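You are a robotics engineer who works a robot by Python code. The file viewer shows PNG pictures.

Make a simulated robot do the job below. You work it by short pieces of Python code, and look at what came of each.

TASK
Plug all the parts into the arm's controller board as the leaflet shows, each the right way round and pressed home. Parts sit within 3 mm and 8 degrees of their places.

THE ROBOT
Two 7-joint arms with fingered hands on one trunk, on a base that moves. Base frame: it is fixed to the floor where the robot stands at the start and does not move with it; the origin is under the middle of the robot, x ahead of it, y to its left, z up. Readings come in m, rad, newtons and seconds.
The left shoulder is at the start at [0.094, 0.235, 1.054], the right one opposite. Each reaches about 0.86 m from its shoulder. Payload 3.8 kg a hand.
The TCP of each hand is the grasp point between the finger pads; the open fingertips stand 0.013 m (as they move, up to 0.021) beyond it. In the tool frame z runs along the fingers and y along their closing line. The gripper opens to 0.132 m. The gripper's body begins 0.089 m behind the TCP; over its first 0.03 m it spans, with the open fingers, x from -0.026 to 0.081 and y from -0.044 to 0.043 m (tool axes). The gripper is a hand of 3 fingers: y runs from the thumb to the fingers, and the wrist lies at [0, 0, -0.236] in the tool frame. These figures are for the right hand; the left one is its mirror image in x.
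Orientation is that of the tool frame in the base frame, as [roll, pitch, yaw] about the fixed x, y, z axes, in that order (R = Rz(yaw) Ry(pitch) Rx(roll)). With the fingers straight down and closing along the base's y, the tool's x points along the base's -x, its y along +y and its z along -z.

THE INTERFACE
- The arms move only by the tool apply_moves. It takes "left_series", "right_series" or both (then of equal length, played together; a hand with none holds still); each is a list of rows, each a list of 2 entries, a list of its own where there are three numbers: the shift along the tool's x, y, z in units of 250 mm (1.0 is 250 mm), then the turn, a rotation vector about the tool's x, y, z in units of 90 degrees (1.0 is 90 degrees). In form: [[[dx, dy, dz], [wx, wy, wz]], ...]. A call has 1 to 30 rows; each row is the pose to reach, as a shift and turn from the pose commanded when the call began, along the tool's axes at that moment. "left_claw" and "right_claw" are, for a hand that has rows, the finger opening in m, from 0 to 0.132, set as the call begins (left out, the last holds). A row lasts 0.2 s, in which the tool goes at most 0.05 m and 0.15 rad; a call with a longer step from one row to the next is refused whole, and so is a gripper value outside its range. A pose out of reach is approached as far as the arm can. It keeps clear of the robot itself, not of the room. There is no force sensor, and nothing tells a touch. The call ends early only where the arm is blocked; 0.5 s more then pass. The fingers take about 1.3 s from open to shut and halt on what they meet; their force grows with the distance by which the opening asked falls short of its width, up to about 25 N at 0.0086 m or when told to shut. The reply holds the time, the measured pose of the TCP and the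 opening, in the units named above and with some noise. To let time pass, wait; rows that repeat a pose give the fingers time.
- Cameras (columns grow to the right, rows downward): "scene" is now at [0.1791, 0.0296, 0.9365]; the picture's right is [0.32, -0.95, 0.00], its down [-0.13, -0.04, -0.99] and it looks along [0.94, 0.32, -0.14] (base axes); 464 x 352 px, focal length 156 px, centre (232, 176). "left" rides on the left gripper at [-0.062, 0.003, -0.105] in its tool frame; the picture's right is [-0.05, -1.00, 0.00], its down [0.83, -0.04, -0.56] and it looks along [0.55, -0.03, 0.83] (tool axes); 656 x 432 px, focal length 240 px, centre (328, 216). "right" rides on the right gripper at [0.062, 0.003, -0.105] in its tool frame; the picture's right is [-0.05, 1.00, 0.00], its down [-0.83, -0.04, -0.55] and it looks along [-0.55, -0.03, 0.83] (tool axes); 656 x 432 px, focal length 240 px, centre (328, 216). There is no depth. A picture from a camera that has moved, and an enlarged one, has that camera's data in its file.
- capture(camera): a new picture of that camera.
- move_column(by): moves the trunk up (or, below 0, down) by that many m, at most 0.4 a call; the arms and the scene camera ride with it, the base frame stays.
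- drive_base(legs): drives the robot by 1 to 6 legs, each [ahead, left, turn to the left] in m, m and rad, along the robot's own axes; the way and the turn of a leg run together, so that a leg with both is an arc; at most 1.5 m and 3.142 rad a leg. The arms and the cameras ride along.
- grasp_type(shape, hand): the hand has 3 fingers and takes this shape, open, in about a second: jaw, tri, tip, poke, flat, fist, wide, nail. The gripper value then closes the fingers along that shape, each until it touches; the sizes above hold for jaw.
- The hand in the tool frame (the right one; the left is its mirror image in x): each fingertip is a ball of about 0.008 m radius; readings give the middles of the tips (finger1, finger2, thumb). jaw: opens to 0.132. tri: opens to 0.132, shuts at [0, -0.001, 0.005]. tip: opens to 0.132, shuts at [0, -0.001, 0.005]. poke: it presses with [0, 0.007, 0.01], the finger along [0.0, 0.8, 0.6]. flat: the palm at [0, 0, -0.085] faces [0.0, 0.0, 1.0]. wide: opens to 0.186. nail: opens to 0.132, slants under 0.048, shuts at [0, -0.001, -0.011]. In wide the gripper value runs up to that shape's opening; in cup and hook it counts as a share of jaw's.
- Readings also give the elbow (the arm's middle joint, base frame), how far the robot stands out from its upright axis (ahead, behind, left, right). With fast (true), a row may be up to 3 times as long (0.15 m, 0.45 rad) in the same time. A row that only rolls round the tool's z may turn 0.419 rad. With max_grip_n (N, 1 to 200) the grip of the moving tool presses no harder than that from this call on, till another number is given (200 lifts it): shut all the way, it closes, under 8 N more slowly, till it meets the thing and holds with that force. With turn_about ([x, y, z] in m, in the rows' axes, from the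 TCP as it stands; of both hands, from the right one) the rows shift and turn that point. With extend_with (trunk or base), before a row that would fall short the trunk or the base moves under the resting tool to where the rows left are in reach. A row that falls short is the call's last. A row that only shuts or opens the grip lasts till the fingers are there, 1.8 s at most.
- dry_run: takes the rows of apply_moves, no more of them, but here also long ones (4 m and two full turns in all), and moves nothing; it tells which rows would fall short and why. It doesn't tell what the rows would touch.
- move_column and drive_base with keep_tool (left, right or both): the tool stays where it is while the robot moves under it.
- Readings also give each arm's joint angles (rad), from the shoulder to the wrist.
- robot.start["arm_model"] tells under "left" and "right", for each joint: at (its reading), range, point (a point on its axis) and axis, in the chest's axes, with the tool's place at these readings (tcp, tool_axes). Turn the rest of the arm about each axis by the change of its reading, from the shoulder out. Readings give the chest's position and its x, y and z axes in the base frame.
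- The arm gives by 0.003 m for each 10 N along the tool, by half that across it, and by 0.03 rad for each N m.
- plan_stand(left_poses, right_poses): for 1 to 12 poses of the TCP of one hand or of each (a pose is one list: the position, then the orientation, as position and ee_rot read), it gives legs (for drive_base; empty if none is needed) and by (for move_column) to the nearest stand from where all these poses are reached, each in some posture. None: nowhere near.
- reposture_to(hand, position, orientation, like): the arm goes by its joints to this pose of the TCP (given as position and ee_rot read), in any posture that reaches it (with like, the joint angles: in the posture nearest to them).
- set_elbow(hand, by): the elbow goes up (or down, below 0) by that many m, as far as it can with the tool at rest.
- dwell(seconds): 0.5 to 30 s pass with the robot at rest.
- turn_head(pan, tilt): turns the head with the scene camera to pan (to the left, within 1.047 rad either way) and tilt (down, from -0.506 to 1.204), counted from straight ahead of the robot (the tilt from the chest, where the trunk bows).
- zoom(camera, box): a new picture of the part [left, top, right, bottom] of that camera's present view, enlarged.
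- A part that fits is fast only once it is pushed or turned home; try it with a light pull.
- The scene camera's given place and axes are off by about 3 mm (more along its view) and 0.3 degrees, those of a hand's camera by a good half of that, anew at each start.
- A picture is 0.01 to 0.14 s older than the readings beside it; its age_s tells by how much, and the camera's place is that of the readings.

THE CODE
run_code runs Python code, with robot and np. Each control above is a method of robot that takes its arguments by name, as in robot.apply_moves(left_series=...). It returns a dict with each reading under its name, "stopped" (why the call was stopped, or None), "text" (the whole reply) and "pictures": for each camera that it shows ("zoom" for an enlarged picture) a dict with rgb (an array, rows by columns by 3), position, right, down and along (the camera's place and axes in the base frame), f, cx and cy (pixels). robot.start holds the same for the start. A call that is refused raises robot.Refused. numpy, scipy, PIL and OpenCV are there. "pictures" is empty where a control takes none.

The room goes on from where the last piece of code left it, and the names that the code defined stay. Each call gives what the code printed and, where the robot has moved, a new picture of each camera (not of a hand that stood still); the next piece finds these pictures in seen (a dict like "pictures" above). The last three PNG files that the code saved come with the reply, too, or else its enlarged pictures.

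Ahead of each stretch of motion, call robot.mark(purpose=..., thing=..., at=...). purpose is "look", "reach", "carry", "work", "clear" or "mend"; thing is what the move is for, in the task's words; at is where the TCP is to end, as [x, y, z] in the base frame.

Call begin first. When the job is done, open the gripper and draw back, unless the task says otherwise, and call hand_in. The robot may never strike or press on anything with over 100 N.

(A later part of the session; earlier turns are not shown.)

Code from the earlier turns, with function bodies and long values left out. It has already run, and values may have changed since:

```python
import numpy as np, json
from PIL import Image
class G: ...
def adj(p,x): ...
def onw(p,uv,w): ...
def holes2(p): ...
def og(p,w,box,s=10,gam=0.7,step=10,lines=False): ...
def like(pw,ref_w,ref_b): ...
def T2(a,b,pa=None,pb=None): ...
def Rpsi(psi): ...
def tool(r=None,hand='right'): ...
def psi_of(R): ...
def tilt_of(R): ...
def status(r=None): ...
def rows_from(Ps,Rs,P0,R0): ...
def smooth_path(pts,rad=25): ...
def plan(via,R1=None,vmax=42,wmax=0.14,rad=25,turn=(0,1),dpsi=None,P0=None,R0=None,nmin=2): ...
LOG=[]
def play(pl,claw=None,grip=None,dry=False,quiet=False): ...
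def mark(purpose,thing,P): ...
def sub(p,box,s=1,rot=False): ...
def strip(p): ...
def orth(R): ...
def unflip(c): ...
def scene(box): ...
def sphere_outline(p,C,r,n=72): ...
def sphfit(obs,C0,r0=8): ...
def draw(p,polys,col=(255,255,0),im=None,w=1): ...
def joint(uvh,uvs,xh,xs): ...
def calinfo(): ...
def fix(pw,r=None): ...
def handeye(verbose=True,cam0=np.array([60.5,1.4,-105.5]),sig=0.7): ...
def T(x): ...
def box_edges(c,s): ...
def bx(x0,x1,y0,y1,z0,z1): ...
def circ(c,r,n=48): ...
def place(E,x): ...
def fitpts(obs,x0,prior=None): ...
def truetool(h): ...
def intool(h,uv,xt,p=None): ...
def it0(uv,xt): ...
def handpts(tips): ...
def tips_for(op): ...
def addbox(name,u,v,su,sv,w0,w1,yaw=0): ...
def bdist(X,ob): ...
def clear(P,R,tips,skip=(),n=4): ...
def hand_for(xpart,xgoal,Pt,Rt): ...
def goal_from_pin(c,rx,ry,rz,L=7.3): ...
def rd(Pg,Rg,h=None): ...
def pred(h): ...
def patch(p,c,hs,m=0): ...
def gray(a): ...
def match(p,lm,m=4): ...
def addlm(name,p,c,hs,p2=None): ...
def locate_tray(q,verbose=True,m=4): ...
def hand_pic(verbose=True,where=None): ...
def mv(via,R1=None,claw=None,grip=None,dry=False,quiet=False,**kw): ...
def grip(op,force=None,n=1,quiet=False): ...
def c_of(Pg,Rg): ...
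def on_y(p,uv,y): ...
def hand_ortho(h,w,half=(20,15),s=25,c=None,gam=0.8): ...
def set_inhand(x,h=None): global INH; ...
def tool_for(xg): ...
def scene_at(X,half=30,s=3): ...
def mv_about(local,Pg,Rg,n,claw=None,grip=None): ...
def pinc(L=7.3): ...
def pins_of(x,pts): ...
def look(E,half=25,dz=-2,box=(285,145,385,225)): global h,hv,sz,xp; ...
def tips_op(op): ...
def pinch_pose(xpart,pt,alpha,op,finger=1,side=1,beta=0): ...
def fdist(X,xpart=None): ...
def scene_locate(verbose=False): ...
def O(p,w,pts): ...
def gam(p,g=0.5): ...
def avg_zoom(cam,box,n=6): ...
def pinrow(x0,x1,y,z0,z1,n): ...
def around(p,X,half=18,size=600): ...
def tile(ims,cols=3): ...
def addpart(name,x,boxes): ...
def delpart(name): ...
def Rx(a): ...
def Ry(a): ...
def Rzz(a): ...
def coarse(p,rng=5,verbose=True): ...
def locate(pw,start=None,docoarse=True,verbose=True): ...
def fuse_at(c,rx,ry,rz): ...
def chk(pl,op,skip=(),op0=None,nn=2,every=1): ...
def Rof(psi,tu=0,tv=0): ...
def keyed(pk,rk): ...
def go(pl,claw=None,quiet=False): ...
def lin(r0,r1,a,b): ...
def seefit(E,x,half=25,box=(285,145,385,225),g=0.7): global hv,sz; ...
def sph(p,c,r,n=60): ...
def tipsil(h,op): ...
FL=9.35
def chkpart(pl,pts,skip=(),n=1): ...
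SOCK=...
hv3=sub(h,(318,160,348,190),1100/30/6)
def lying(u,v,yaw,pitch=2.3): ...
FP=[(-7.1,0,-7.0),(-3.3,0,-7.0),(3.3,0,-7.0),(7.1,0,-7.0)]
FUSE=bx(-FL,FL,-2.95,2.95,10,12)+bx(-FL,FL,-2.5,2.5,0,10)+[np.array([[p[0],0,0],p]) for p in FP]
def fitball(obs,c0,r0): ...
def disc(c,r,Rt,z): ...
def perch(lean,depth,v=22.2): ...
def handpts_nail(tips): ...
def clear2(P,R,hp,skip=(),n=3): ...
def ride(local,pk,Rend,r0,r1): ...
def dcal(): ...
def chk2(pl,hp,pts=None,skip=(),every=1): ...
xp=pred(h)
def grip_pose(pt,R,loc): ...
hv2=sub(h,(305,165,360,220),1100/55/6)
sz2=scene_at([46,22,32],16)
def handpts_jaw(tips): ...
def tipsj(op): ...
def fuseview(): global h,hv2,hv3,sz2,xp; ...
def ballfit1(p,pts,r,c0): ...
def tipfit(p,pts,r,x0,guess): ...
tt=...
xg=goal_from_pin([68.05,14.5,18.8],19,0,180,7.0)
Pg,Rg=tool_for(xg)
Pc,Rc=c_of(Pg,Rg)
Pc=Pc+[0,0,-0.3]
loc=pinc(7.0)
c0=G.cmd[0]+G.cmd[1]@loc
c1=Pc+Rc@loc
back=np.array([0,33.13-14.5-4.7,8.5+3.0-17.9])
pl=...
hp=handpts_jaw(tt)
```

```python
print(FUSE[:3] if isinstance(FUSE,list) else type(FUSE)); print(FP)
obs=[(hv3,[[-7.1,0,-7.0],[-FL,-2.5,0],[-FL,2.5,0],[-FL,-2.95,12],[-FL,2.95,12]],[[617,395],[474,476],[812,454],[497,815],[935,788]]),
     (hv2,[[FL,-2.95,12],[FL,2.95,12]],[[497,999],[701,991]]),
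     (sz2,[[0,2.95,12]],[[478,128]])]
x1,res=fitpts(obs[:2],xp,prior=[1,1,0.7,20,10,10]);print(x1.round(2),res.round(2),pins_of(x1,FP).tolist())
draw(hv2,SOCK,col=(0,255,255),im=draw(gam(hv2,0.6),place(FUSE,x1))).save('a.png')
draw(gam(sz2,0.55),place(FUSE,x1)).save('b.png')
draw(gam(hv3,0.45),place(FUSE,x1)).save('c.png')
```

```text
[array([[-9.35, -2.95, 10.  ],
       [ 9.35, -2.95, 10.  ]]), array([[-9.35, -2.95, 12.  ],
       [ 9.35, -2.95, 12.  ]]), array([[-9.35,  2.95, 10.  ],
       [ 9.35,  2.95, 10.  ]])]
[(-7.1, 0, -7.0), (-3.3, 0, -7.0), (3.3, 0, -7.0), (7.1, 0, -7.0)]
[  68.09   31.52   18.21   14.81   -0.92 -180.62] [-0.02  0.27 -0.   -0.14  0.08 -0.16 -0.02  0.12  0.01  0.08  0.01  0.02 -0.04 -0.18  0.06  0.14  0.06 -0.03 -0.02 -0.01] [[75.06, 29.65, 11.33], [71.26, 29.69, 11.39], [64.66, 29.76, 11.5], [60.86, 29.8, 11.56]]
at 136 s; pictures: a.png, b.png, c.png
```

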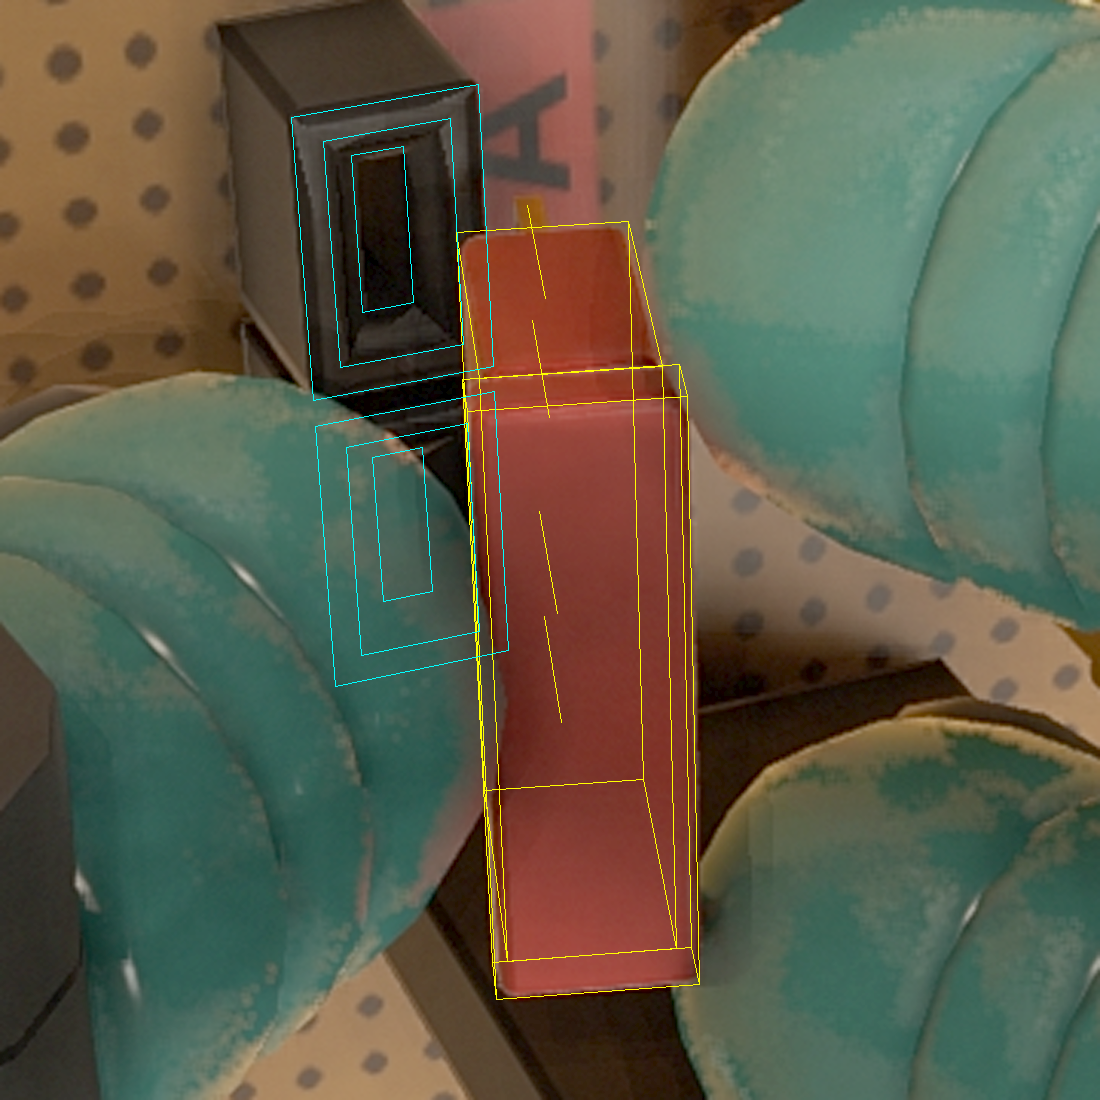

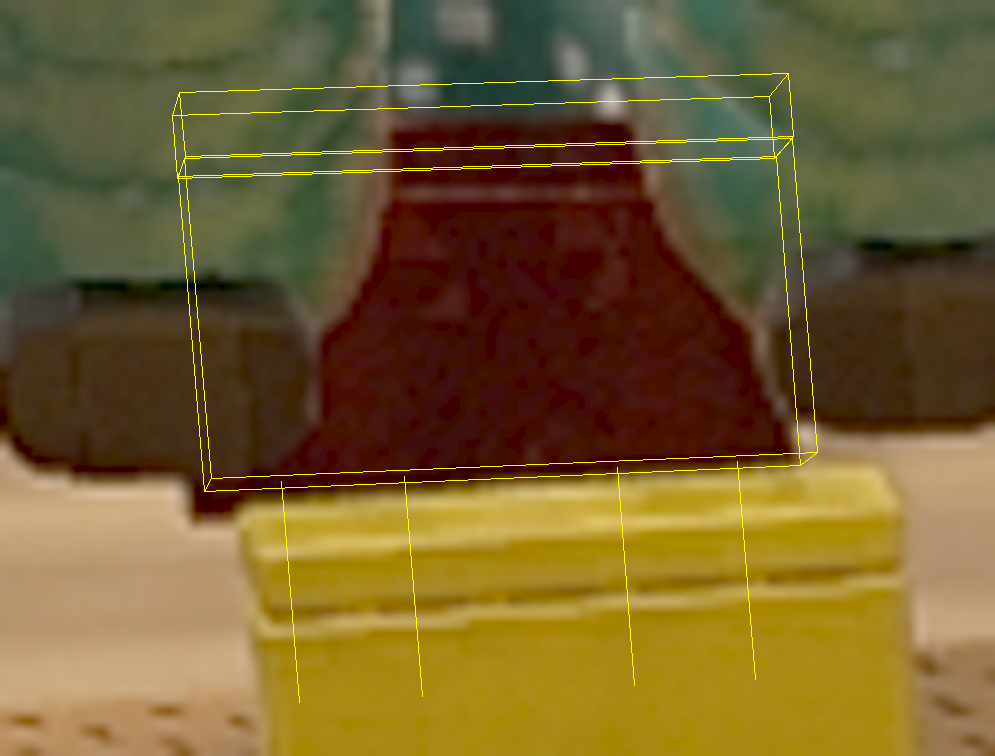

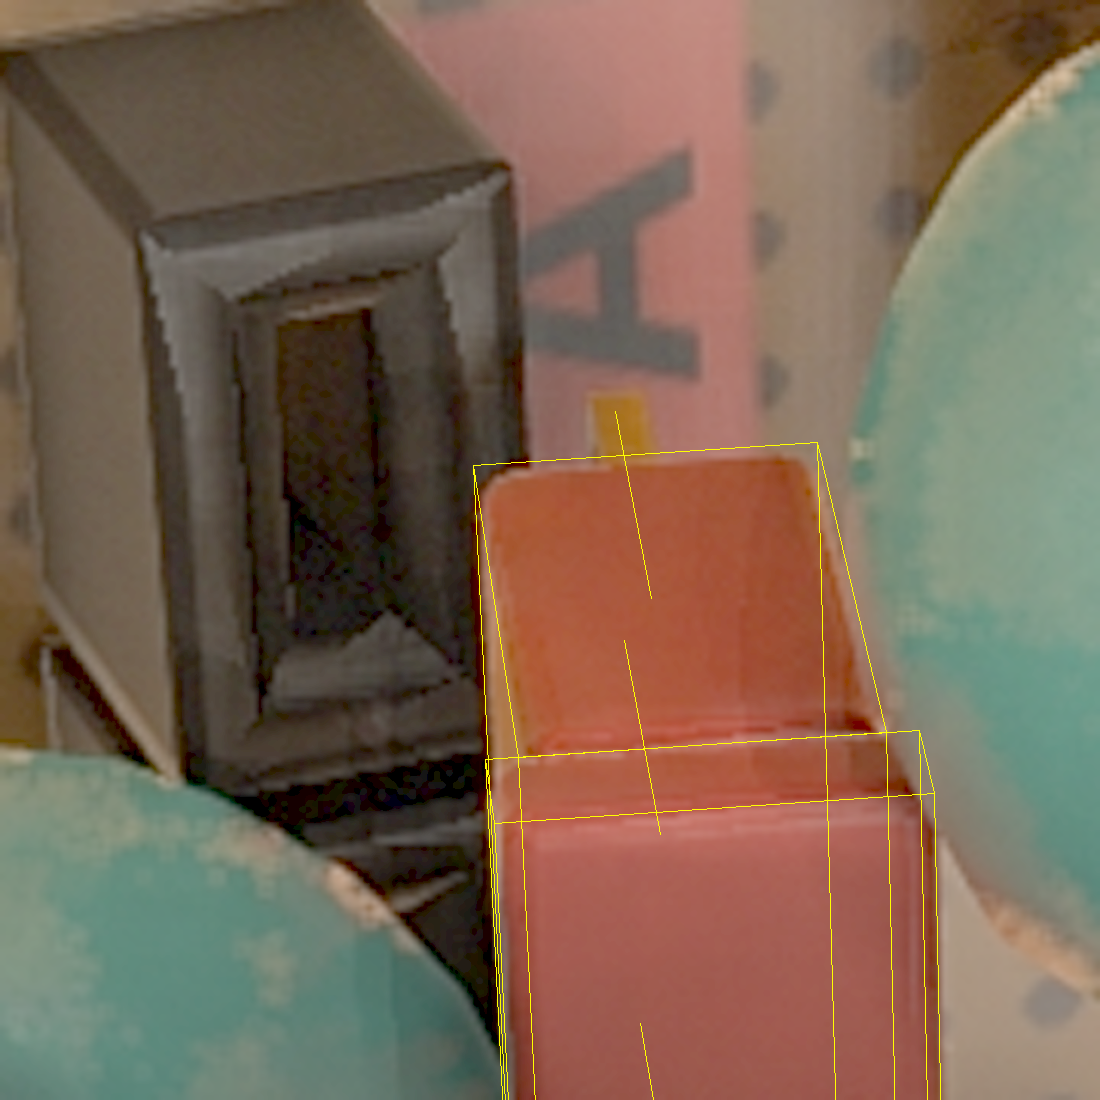

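```python
obs=[(hv3,[[-7.1,0,-7.0],[-FL,-2.5,0],[-FL,2.5,0],[-FL,-2.95,12],[-FL,2.95,12]],[[617,395],[474,476],[812,454],[497,815],[935,788]]),
     (hv2,[[FL,-2.95,12],[FL,2.95,12]],[[497,999],[701,991]]),
     (sz2,[[FL,2.5,0],[0,2.95,12],[0,2.95,10]],[[193,520],[478,126],[481,190]])]
x1,res=fitpts(obs,xp,prior=[2,2,2,20,10,10]);print(x1.round(2),res.round(2),pins_of(x1,FP).tolist())
draw(hv2,SOCK,col=(0,255,255),im=draw(gam(hv2,0.6),place(FUSE,x1))).save('a.png')
draw(gam(sz2,0.55),place(FUSE,x1)).save('b.png')
set_inhand(x1)
tips=np.array(G.r['right_fingertips'])*1000
for lean in [0,3,5,7,9]:
    xg=goal_from_pin([68.05,33.13,8.3],lean,0,180,7.0);Pg,Rg=tool_for(xg)
    print(lean,Pg.round(2),round(psi_of(Rg),1),tilt_of(Rg).round(1),(tips@Rg.T+Pg).round(1).tolist(),clear2(Pg,Rg,handpts_jaw(tips),()))
```

```text
[  67.47   31.14   17.02   14.7    -1.07 -180.66] [-0.03  0.35  0.02 -0.09  0.05 -0.11  0.01  0.08 -0.03  0.04  0.04 -0.18 -0.07 -0.38  0.07 -0.03 -0.17 -0.06 -0.11 -0.08 -0.02  0.04 -0.07 -0.03 -0.02 -0.01] [[74.42, 29.28, 10.12], [70.62, 29.32, 10.19], [64.02, 29.4, 10.31], [60.22, 29.44, 10.39]]
in hand [-0.45  0.07 14.82]
0 [68.35 34.31 30.08] 270.5 [ 0.6 -4.2] [[80.8, 23.2, 25.6], [56.5, 23.0, 25.7], [68.5, 44.1, 25.6]] [(-1.2, 'sdispR', 'f1'), (0.2, 'sdispL', 'f2'), (1.4, 'yellow', 'f2n')]
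3 [68.35 35.45 29.99] 270.5 [ 0.6 -7.2] [[80.8, 24.1, 26.1], [56.5, 24.0, 26.2], [68.5, 45.0, 25.0]] [(-1.0, 'sdispR', 'f1'), (0.3, 'sdispL', 'f2'), (2.1, 'yellow', 'f2n')]
5 [68.35 36.2  29.89] 270.5 [ 0.6 -9.2] [[80.8, 24.7, 26.4], [56.5, 24.6, 26.5], [68.5, 45.6, 24.6]] [(-0.8, 'sdispR', 'f1'), (0.4, 'sdispL', 'f2'), (2.7, 'yellow', 'f2n')]
7 [68.35 36.95 29.77] 270.5 [  0.6 -11.2] [[80.8, 25.3, 26.7], [56.5, 25.2, 26.8], [68.5, 46.1, 24.2]] [(-0.7, 'sdispR', 'f1'), (0.5, 'sdispL', 'f2'), (3.3, 'yellow', 'f2n')]
9 [68.35 37.7  29.63] 270.5 [  0.6 -13.1] [[80.8, 26.0, 27.0], [56.5, 25.9, 27.0], [68.5, 46.7, 23.7]] [(-0.6, 'sdispR', 'f1'), (0.6, 'sdispL', 'f2'), (4.0, 'yellow', 'f2n')]
at 136 s; pictures: a.png, b.png
```

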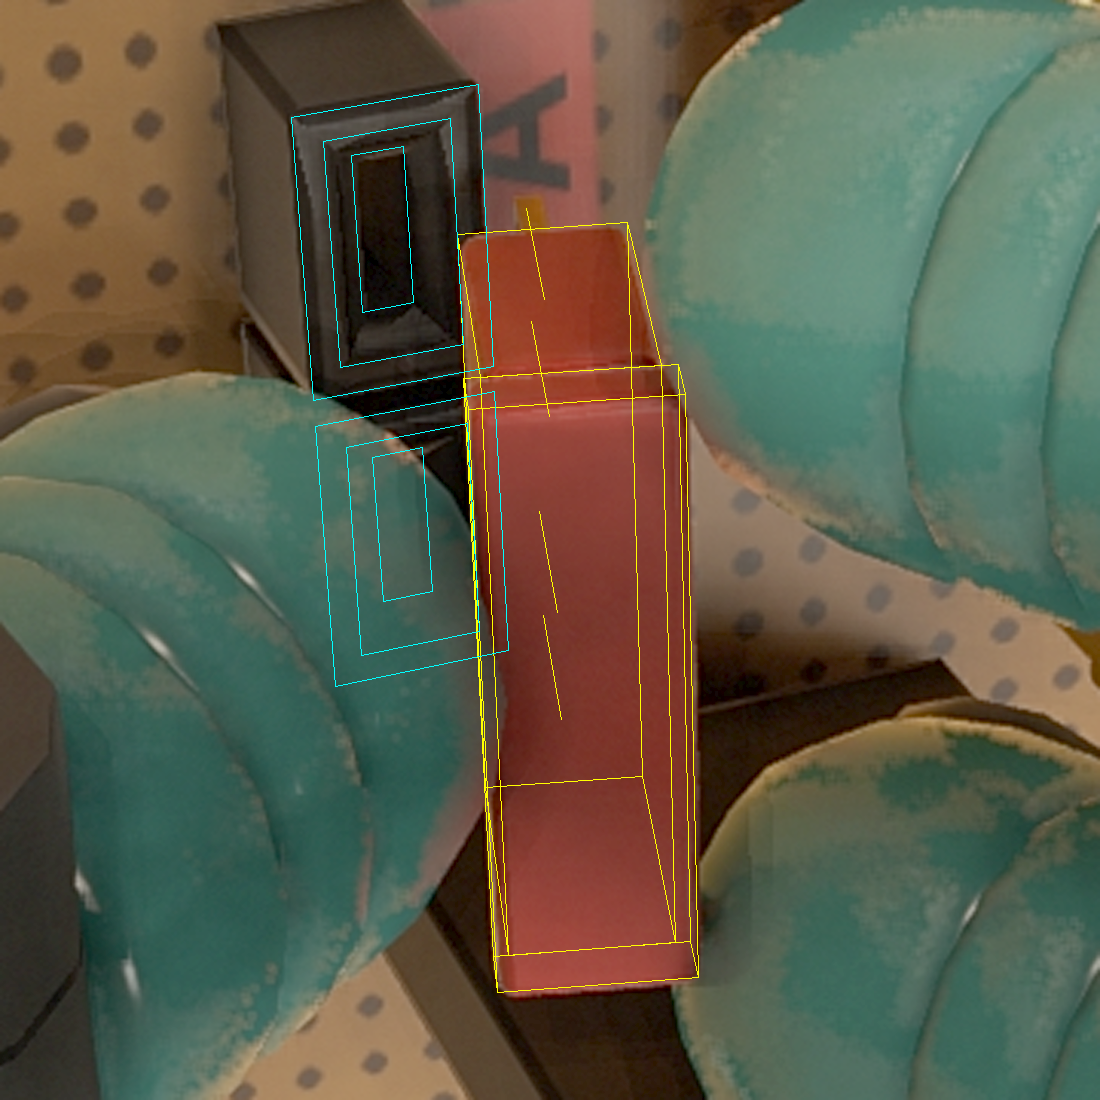

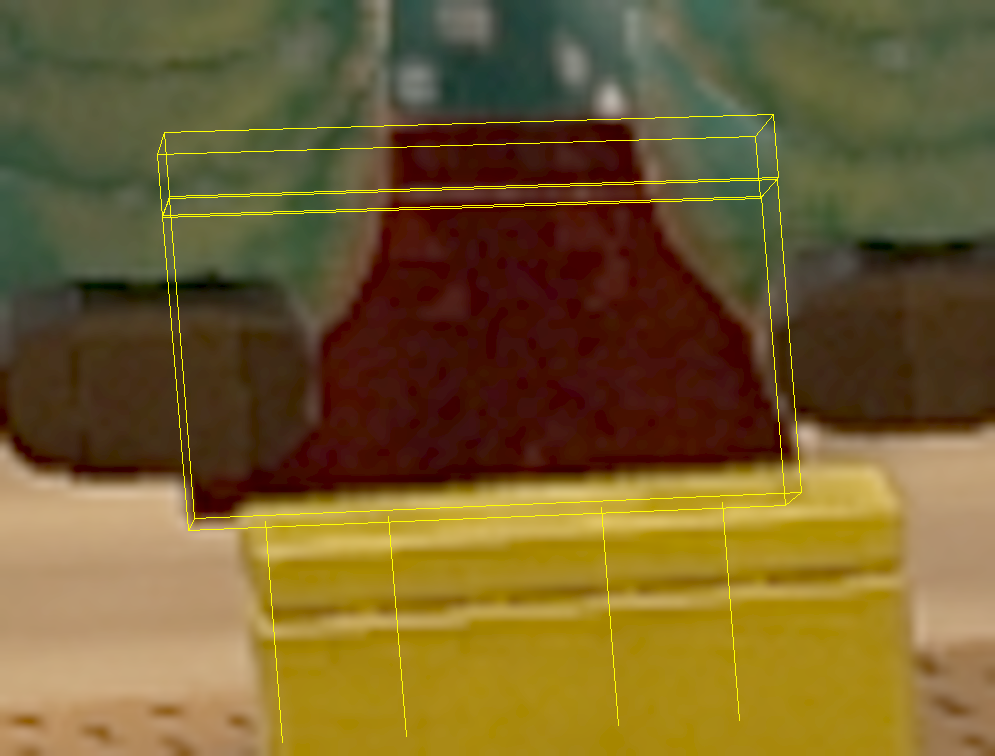

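```python
xg=goal_from_pin([67.75,33.13,9.5],5,0,180,7.0);Pg,Rg=tool_for(xg);Pc,Rc=c_of(Pg,Rg)
loc=pinc(7.0);P0,R0=G.cmd;C0=P0+R0@loc;C1=Pc+Rc@loc;print(C0.round(2),C1.round(2))
pl=ride(loc,[(2,C1*[1,1,0]+[0,-0.8,C0[2]+0.3]),(4,C1)],Rc,0,3)
mark('carry','red fuse',Pg);go(pl);fuseview()
```

```text
[67.45 29.41  8.34] [67.88 33.18  7.59]
rows 4 max step 0.6 mm 0.085 rad
t 137.4 P [67.33 37.48 31.02] psi 270.50 tilt [ 0.54 -9.16] open 3.6 stopped None q [ 2.04  0.84 -1.22  1.63  1.81 -1.72 -1.88]
board fix nh 2657 dpos [ 0.02 -1.43  0.59] drot [-1.1 -0.7  0.6]
true tool [67.43 35.9  31.58] psi 270.53 tilt [ 0.59 -9.22] true-cmd [-0.73 -0.29  2.38]
[  67.14   33.44   16.96    5.01    0.03 -179.99] [[74.24, 32.83, 9.99], [70.44, 32.83, 9.98], [63.84, 32.83, 9.98], [60.04, 32.83, 9.98]] [[12.3, 10.9, 5.4], [-12.0, 10.8, 5.1], [0.2, -10.1, 3.7]]
at 137 s; pictures: scene, right, a.png, b.png, c.png
```

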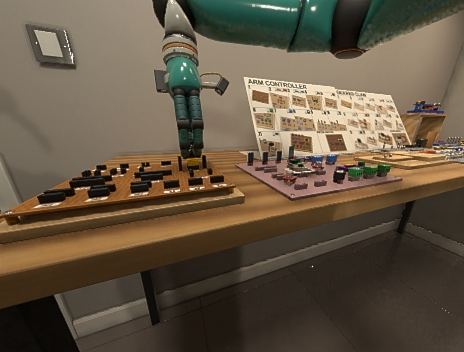

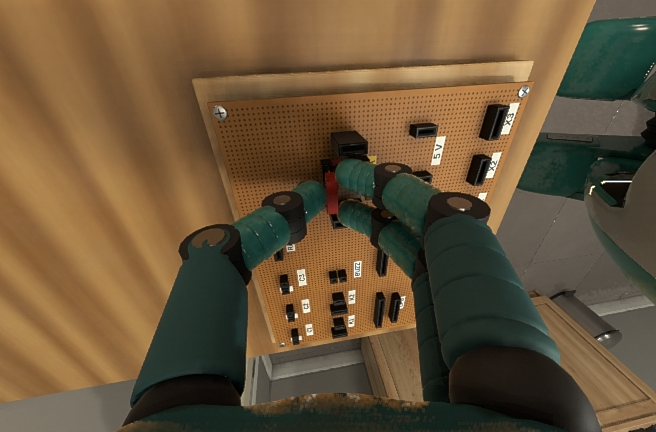

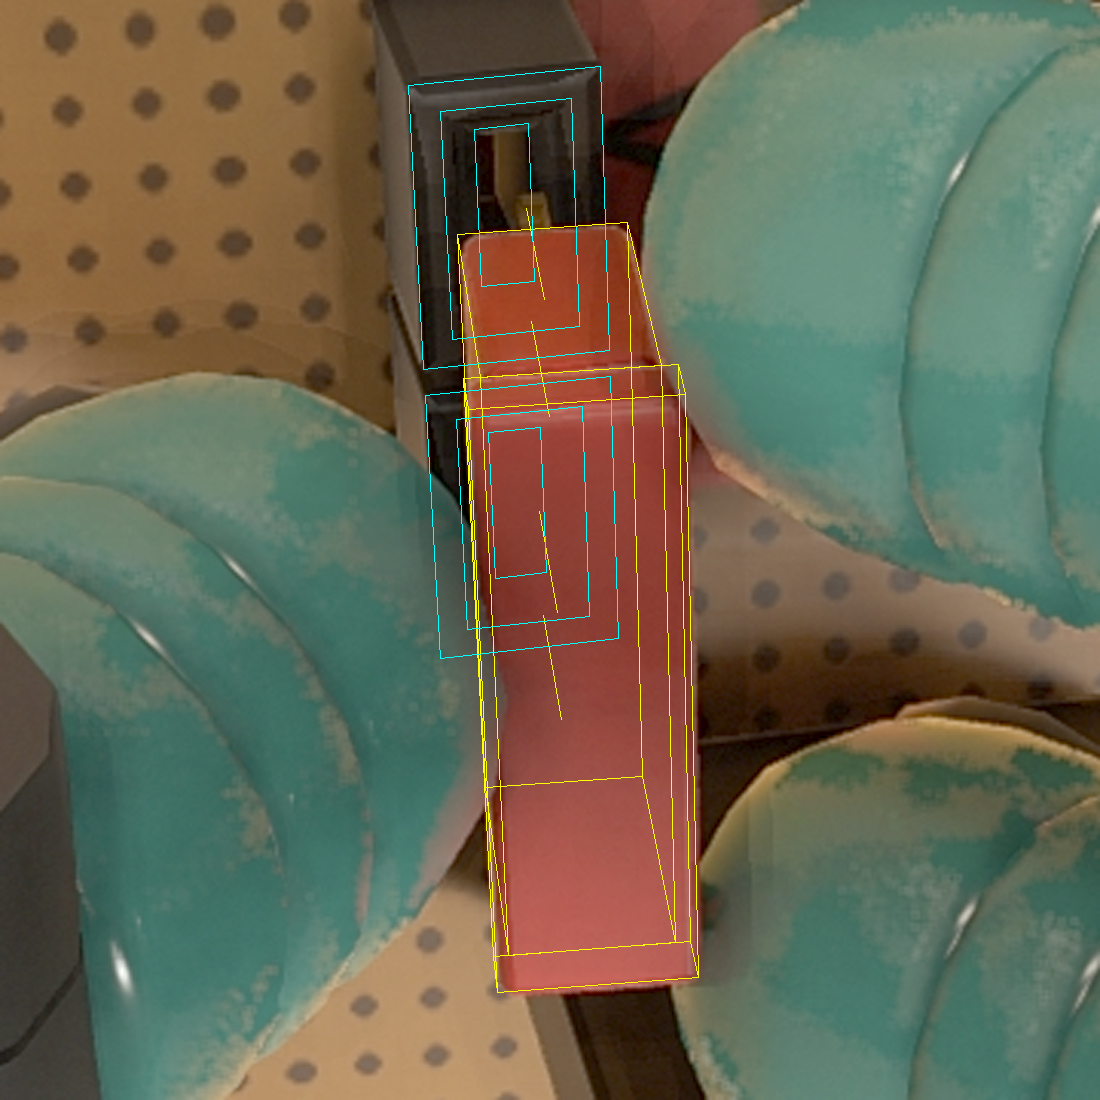

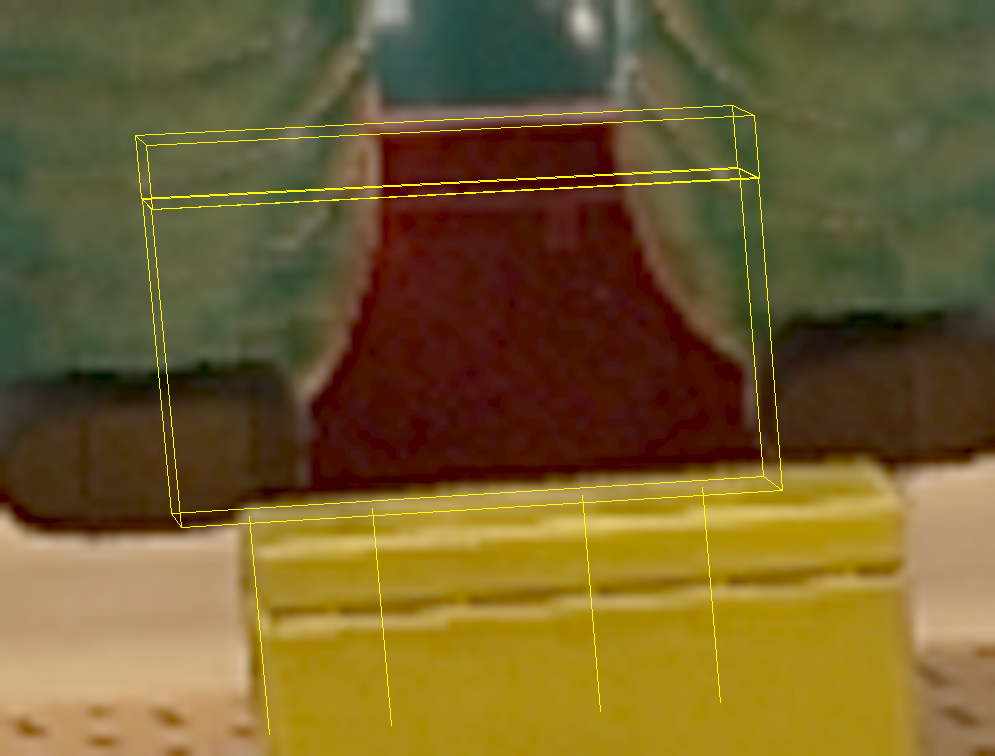

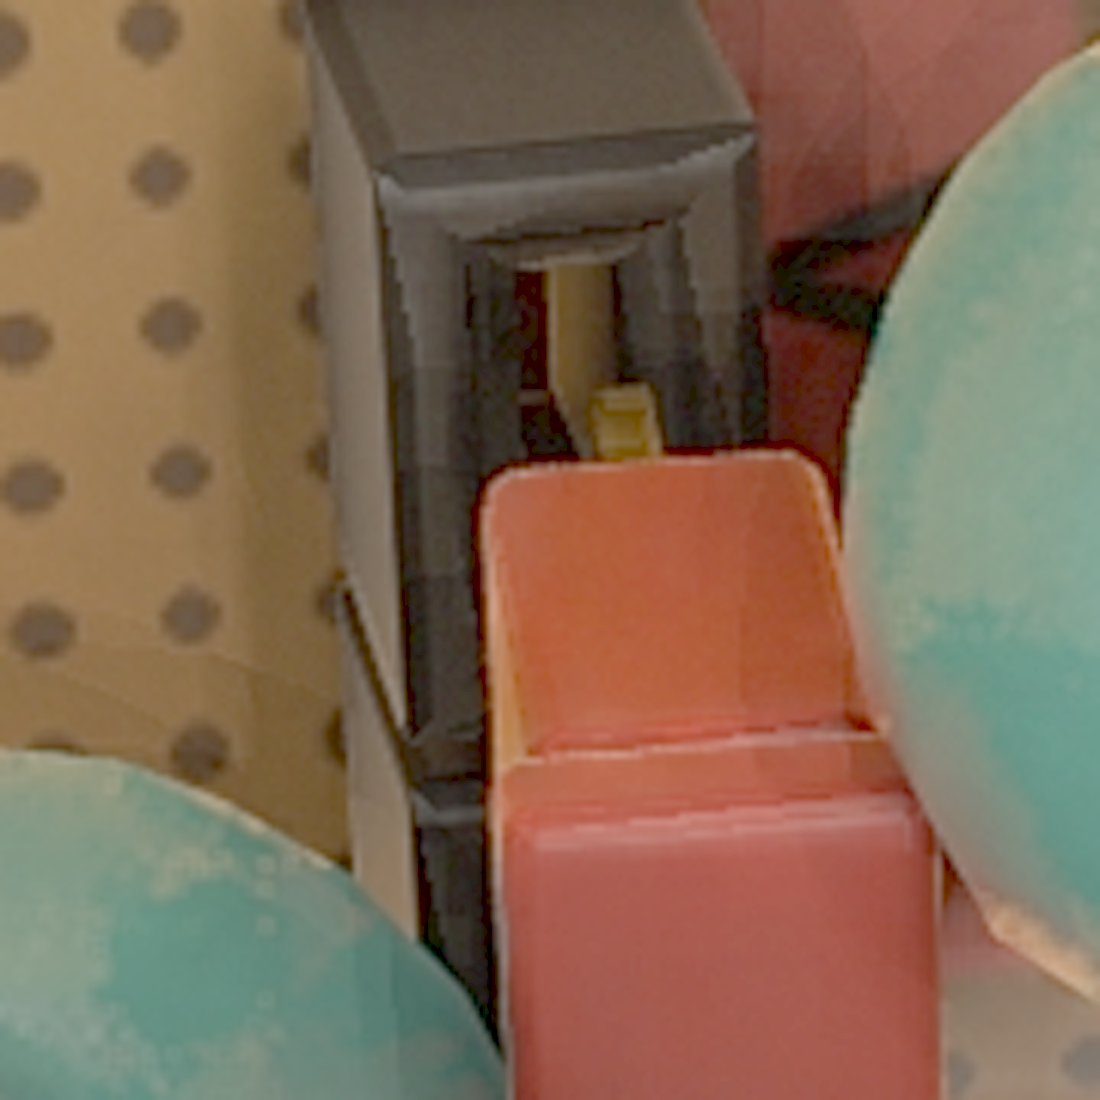

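```python
P0,R0=G.cmd
pl=(np.array([P0+[0.5,0.4,-0.4],P0+[0.5,0.4,-1.3],P0+[0.5,0.4,-1.9]]),[R0]*3,P0,R0)
mark('carry','red fuse',pl[0][-1]);go(pl);fuseview()
```

```text
t 138.4 P [69.29 38.43 30.02] psi 270.39 tilt [ 0.47 -9.21] open 4.1 stopped None q [ 2.03  0.84 -1.22  1.63  1.8  -1.72 -1.88]
board fix nh 2630 dpos [-0.85 -1.85 -0.38] drot [ 0.7 -1.4  2.2]
true tool [68.62 36.53 29.54] psi 270.51 tilt [ 0.57 -9.17] true-cmd [-0.04 -0.06  2.25]
[ 68.32  34.08  14.92   4.96   0.01 179.99] [[75.42, 33.47, 7.95], [71.62, 33.47, 7.95], [65.02, 33.47, 7.95], [61.22, 33.47, 7.95]] [[12.3, 10.9, 5.4], [-12.0, 10.8, 5.1], [0.0, -9.6, 3.9]]
at 138 s; pictures: scene, a.png, b.png, c.png
```

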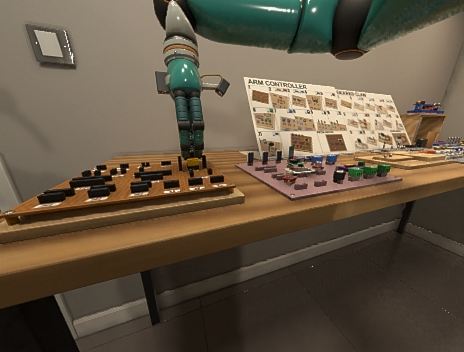

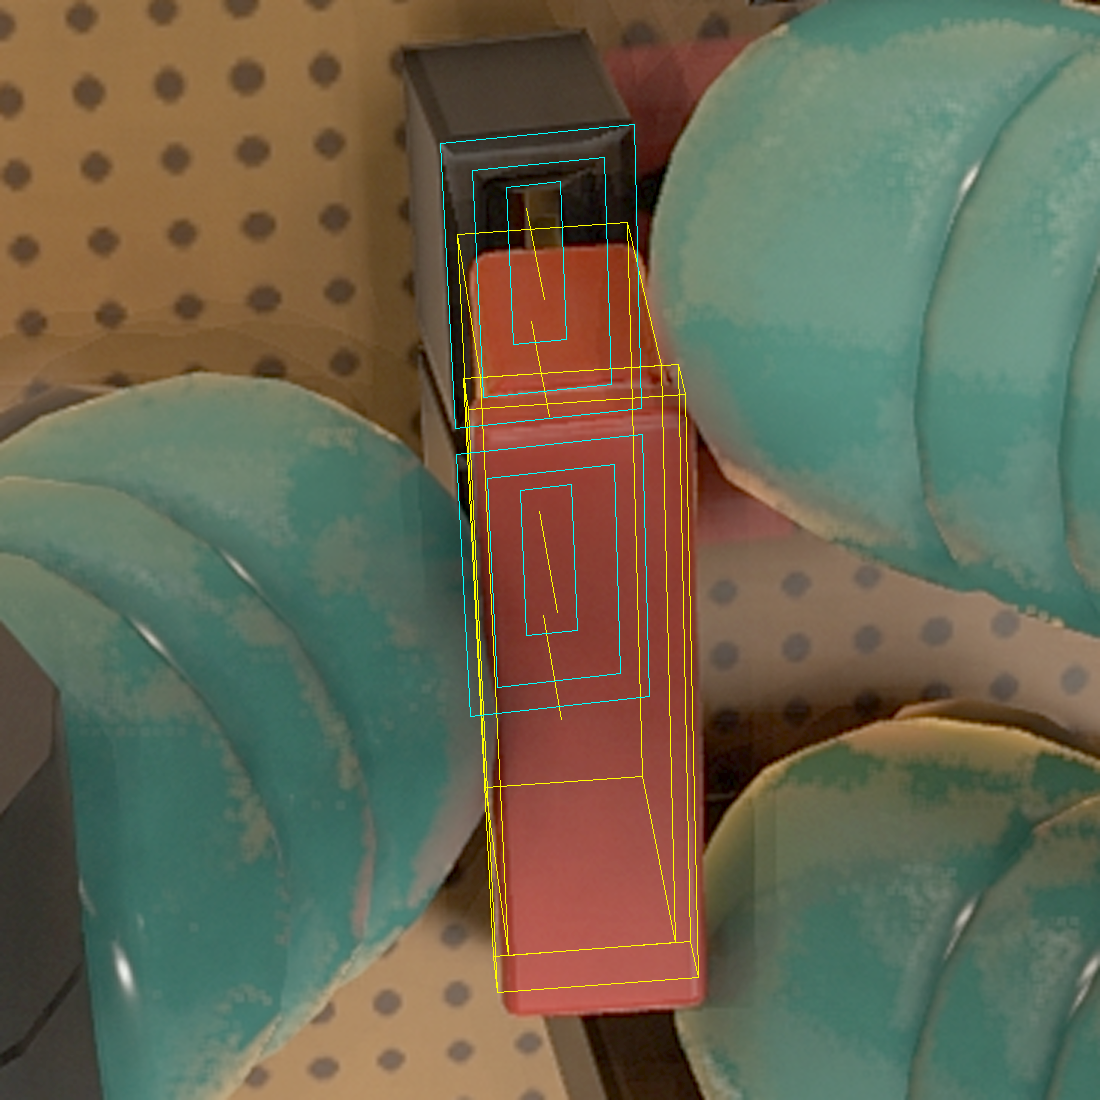

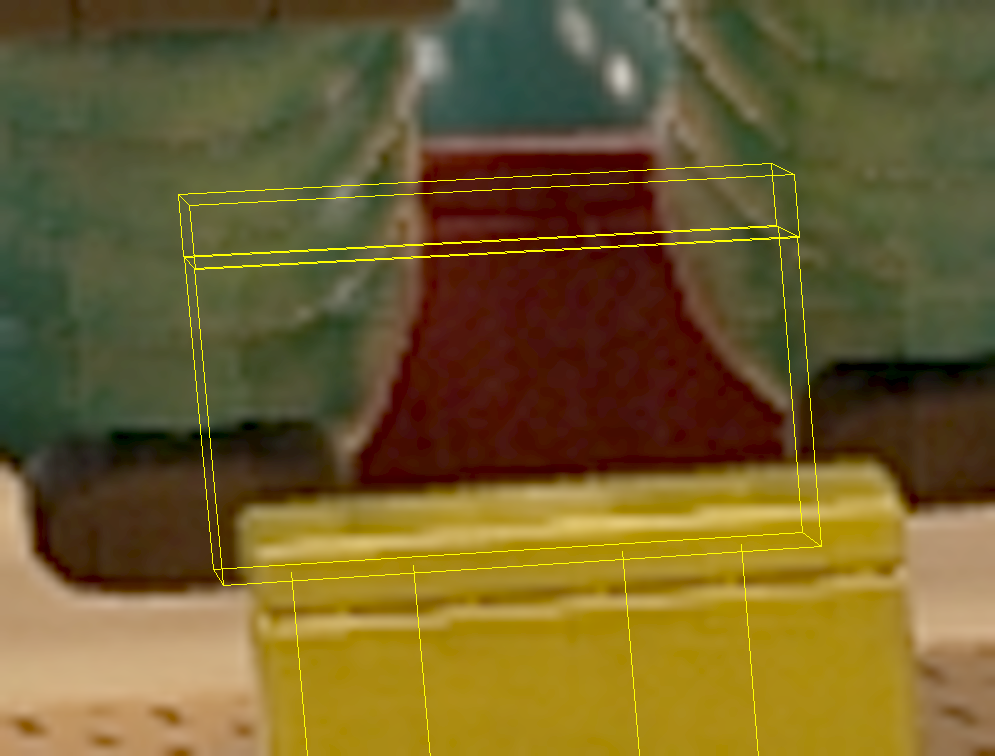

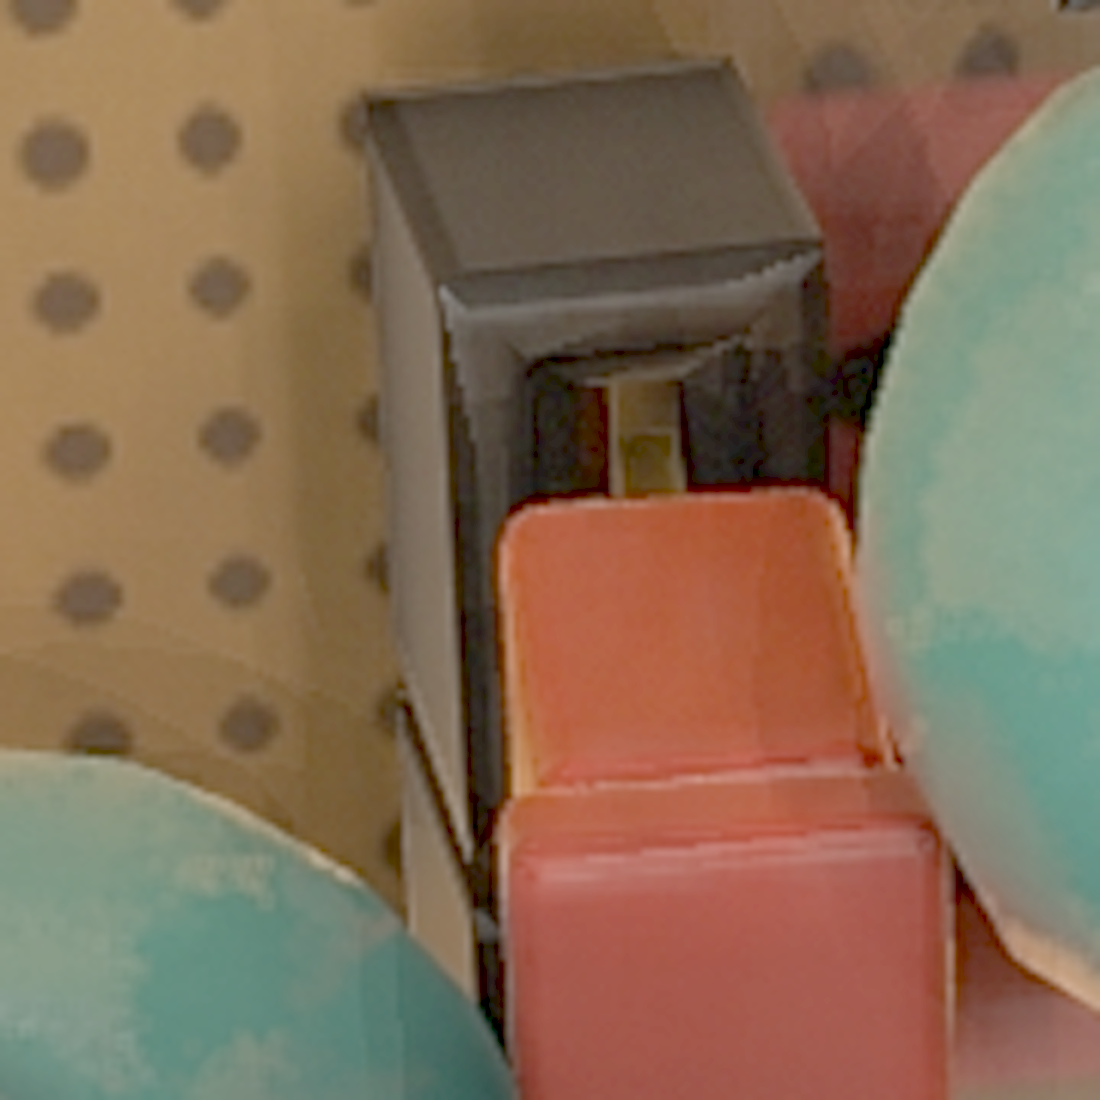

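```python
for e in LOG[-60:]:
    pass
P0,R0=G.cmd
pl=(np.array([P0+[0,0.0,0.1],P0+[0,0.5,0.3],P0+[-0.3,1.0,1.2],P0+[-0.4,1.5,6],P0+[-0.4,1.0,14]]),[R0]*5,P0,R0)
mark('clear','red fuse',pl[0][-1]);go(pl,claw=18)
h=hand_pic();hv2=sub(h,(300,150,360,210),1100/60/6)
xs=np.array([68.05,33.13,15.5,0,0,180])
draw(hv2,SOCK,col=(0,255,255),im=draw(gam(hv2,0.6),place(FUSE,xs))).save('a.png')
scene_locate();sz2=scene_at([68,33,21],16);draw(gam(sz2,0.55),place(FUSE,xs)).save('b.png')
print((np.array(G.r['right_fingertips'])*1000).round(1).tolist())
```

```text
t 140.7 P [68.53 38.71 42.22] psi 270.39 tilt [ 0.47 -9.21] open 17.5 stopped None q [ 2.04  0.84 -1.22  1.62  1.82 -1.73 -1.88]
board fix nh 2846 dpos [ 0.36 -1.05  0.6 ] drot [ 0.8 -2.   2.2]
true tool [69.14 37.6  42.69] psi 270.50 tilt [ 0.6  -9.17] true-cmd [0.88 0.01 1.39]
[[11.6, 17.8, 6.4], [-12.4, 17.4, 4.8], [0.2, -17.6, 4.0]]
at 141 s; pictures: scene, right, a.png, b.png
```

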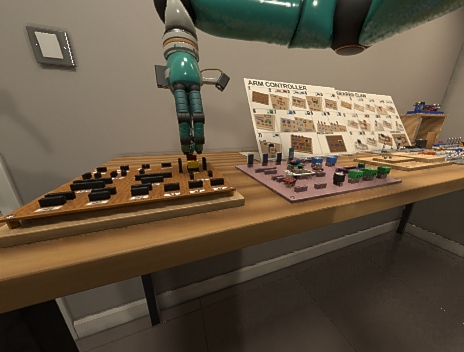

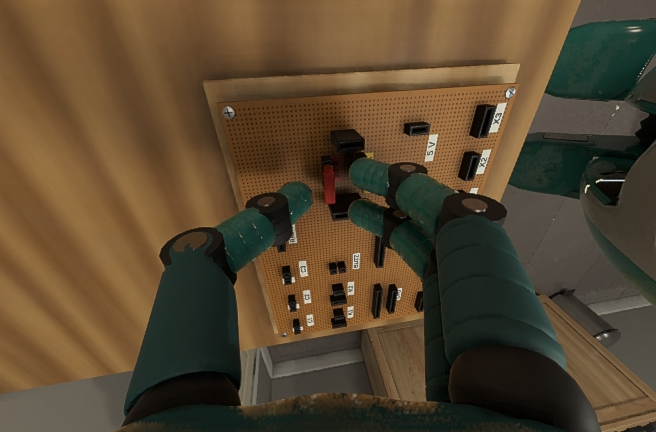

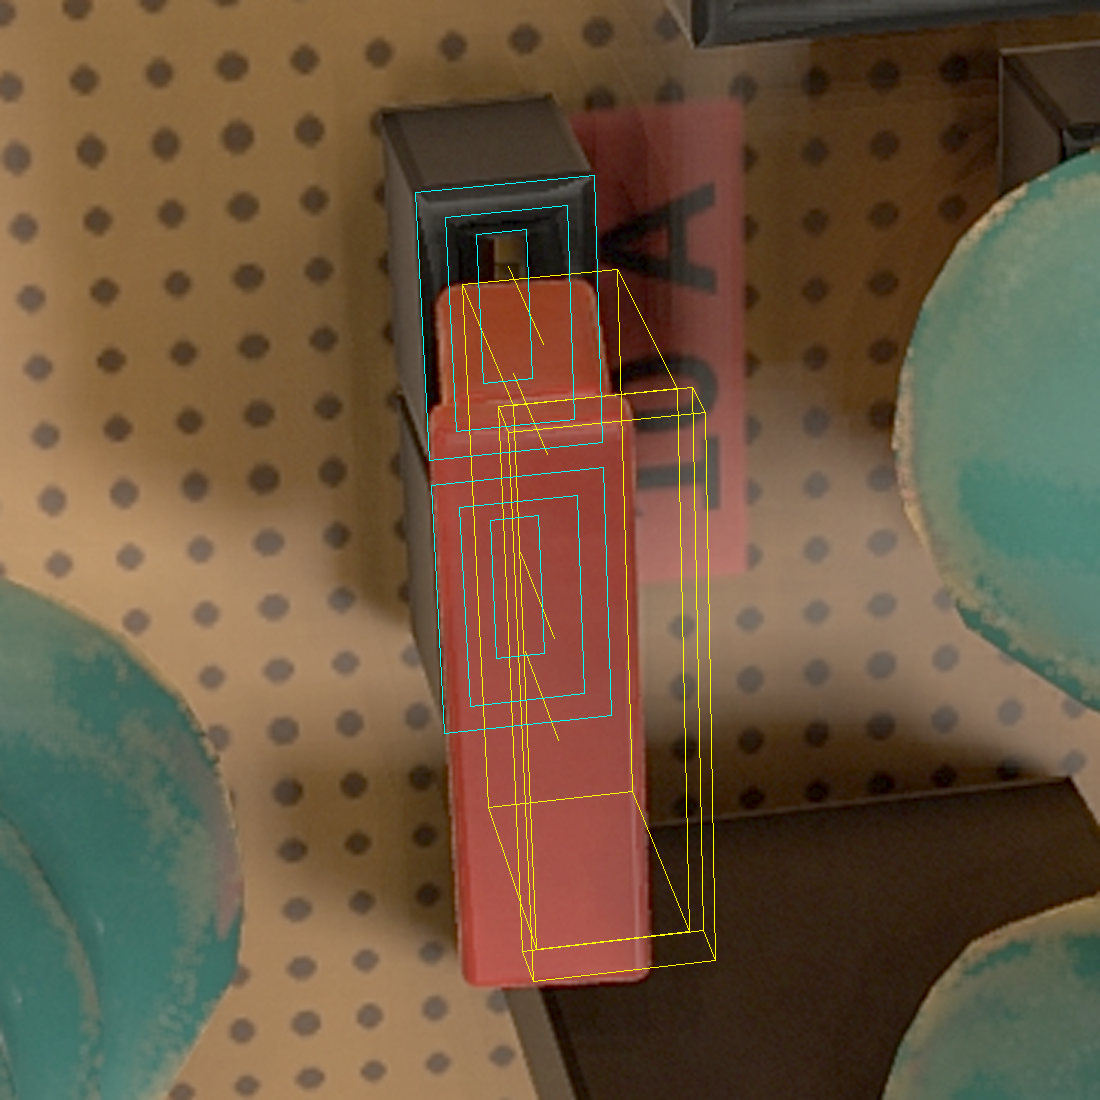

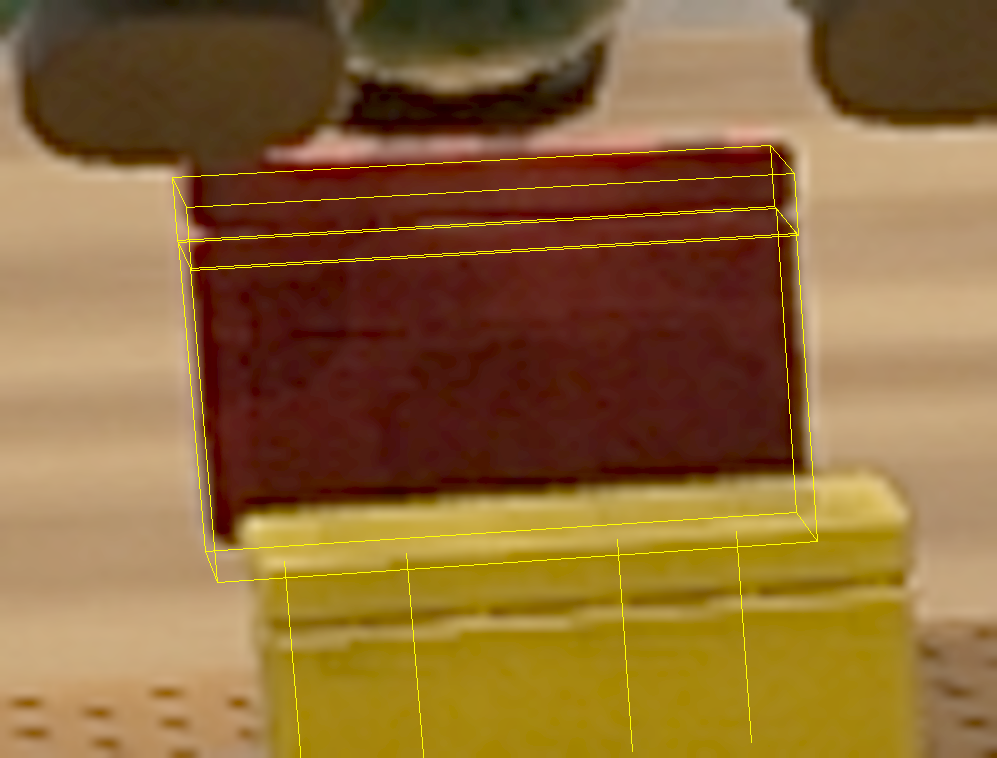

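```python
obs=[(hv2,[[-FL,-2.5,0],[-FL,2.5,0],[-FL,-2.95,12],[-FL,2.95,12],[FL,-2.95,12],[FL,2.95,12]],[[436,292],[592,277],[433,435],[636,415],[461,988],[652,982]]),
     (sz2,[[FL,2.95,12],[-FL,2.95,12]],[[188,178],[795,145]])]
xr,res=fitpts(obs,[68.05,33.9,15.7,6,0,180],prior=[2,2,2,20,10,10]);print(xr.round(2),res.round(2),pins_of(xr,FP).tolist())
t,R=T(xr);print('top',t+R@[0,0,12])
draw(hv2,SOCK,col=(0,255,255),im=draw(gam(hv2,0.6),place(FUSE,xr))).save('a.png')
print(len(LOG))
for i,e in enumerate(LOG):
    c=e.get('cmd')
    if c is not None and abs(c[0][0]-68)<8 and abs(c[0][1]-11)<8 and c[0][2]<50:
        print(i,round(e['time'],1) if 'time' in e else '',c[0].round(1),round(psi_of(c[1]),1),tilt_of(c[1]).round(1),(np.array(e['right_fingertips'])*1000).round(1).tolist())
print(LOG[-1].keys())
```

```text
[ 68.08  34.07  15.87   6.17  -0.78 179.94] [-0.04 -0.16 -0.01  0.03  0.04 -0.06 -0.05  0.18  0.12 -0.04 -0.05 -0.22 -0.07 -0.19 -0.14  0.08  0.    0.01  0.01  0.   -0.01 -0.  ] [[75.08, 33.31, 8.82], [71.28, 33.32, 8.87], [64.69, 33.32, 8.96], [60.89, 33.33, 9.01]]
top [68.2456 35.3623 27.8039]
83
14  [68.5 11.7 33.1] 274.5 [ 0. -0.] [[12.2, 9.7, 5.5], [-12.8, 8.1, 4.7], [-0.6, -9.8, 4.2]]
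15  [71.5 13.5 28.8] 283.0 [0.5 2.2] [[12.2, 8.5, 4.5], [-12.8, 8.1, 4.7], [-0.6, -9.8, 4.2]]
16  [68.3 12.1 28.2] 292.6 [10.7  6.7] [[12.2, 8.5, 4.5], [-11.8, 9.1, 5.5], [-0.6, -9.8, 4.2]]
18  [63.9 12.6 28.1] 261.9 [ 0.2 -0.1] [[12.4, 12.5, 4.5], [-11.9, 12.0, 5.4], [-0.4, -13.7, 3.5]]
19  [64.2 12.6 28.1] 261.9 [ 0.2 -0.1] [[11.7, 10.4, 3.9], [-11.7, 9.5, 3.8], [0.0, -9.5, 2.8]]
20  [67.5 12.4 28.8] 271.3 [ 0.3 -2.9] [[11.9, 8.6, 5.7], [-11.7, 9.5, 3.8], [0.0, -9.5, 2.8]]
21  [67.8 12.5 21.8] 271.3 [ 0.3 -2.9] [[11.9, 8.6, 5.7], [-12.4, 9.4, 5.2], [-0.4, -9.5, 3.4]]
23  [68.  12.7 14.8] 271.3 [ 0.3 -2.9] [[12.2, 7.3, 4.2], [-12.1, 8.9, 3.9], [0.1, -7.4, 1.9]]
24  [68.  12.9 11.8] 271.3 [ 0.3 -2.9] [[12.2, 8.1, 4.2], [-12.1, 8.9, 3.9], [0.1, -7.4, 1.9]]
25  [68.  12.5 16.5] 271.3 [ 0.3 -2.9] [[12.0, 6.8, 4.8], [-12.1, 8.9, 3.9], [0.1, -7.4, 1.9]]
28  [68.6 11.5 32.3] 269.9 [ 0.1 -0. ] [[11.9, 3.0, 4.6], [-12.0, 4.3, 5.1], [0.4, -4.2, 2.8]]
31  [68.6 11.5 23. ] 269.9 [ 0.1 -0. ] [[12.2, 12.2, 5.0], [-12.1, 12.4, 4.8], [0.4, -12.8, 4.1]]
dict_keys(['stopped', 'text', 'time_s', 'left_position', 'left_ee_rot', 'left_opening', 'left_shape', 'left_fingertips', 'left_joint angles', 'left_elbow', 'right_position', 'right_ee_rot', 'right_opening', 'right_shape', 'right_fingertips', 'right_joint angles', 'right_elbow', "right joints allow a turn about the tool's z of", 'trunk travel left (down, up)', 'robot x, y, heading', 'stands out', 'chest position', 'chest axes', 'head pan, tilt', 'cmd'])
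at 141 s; pictures: a.png
```

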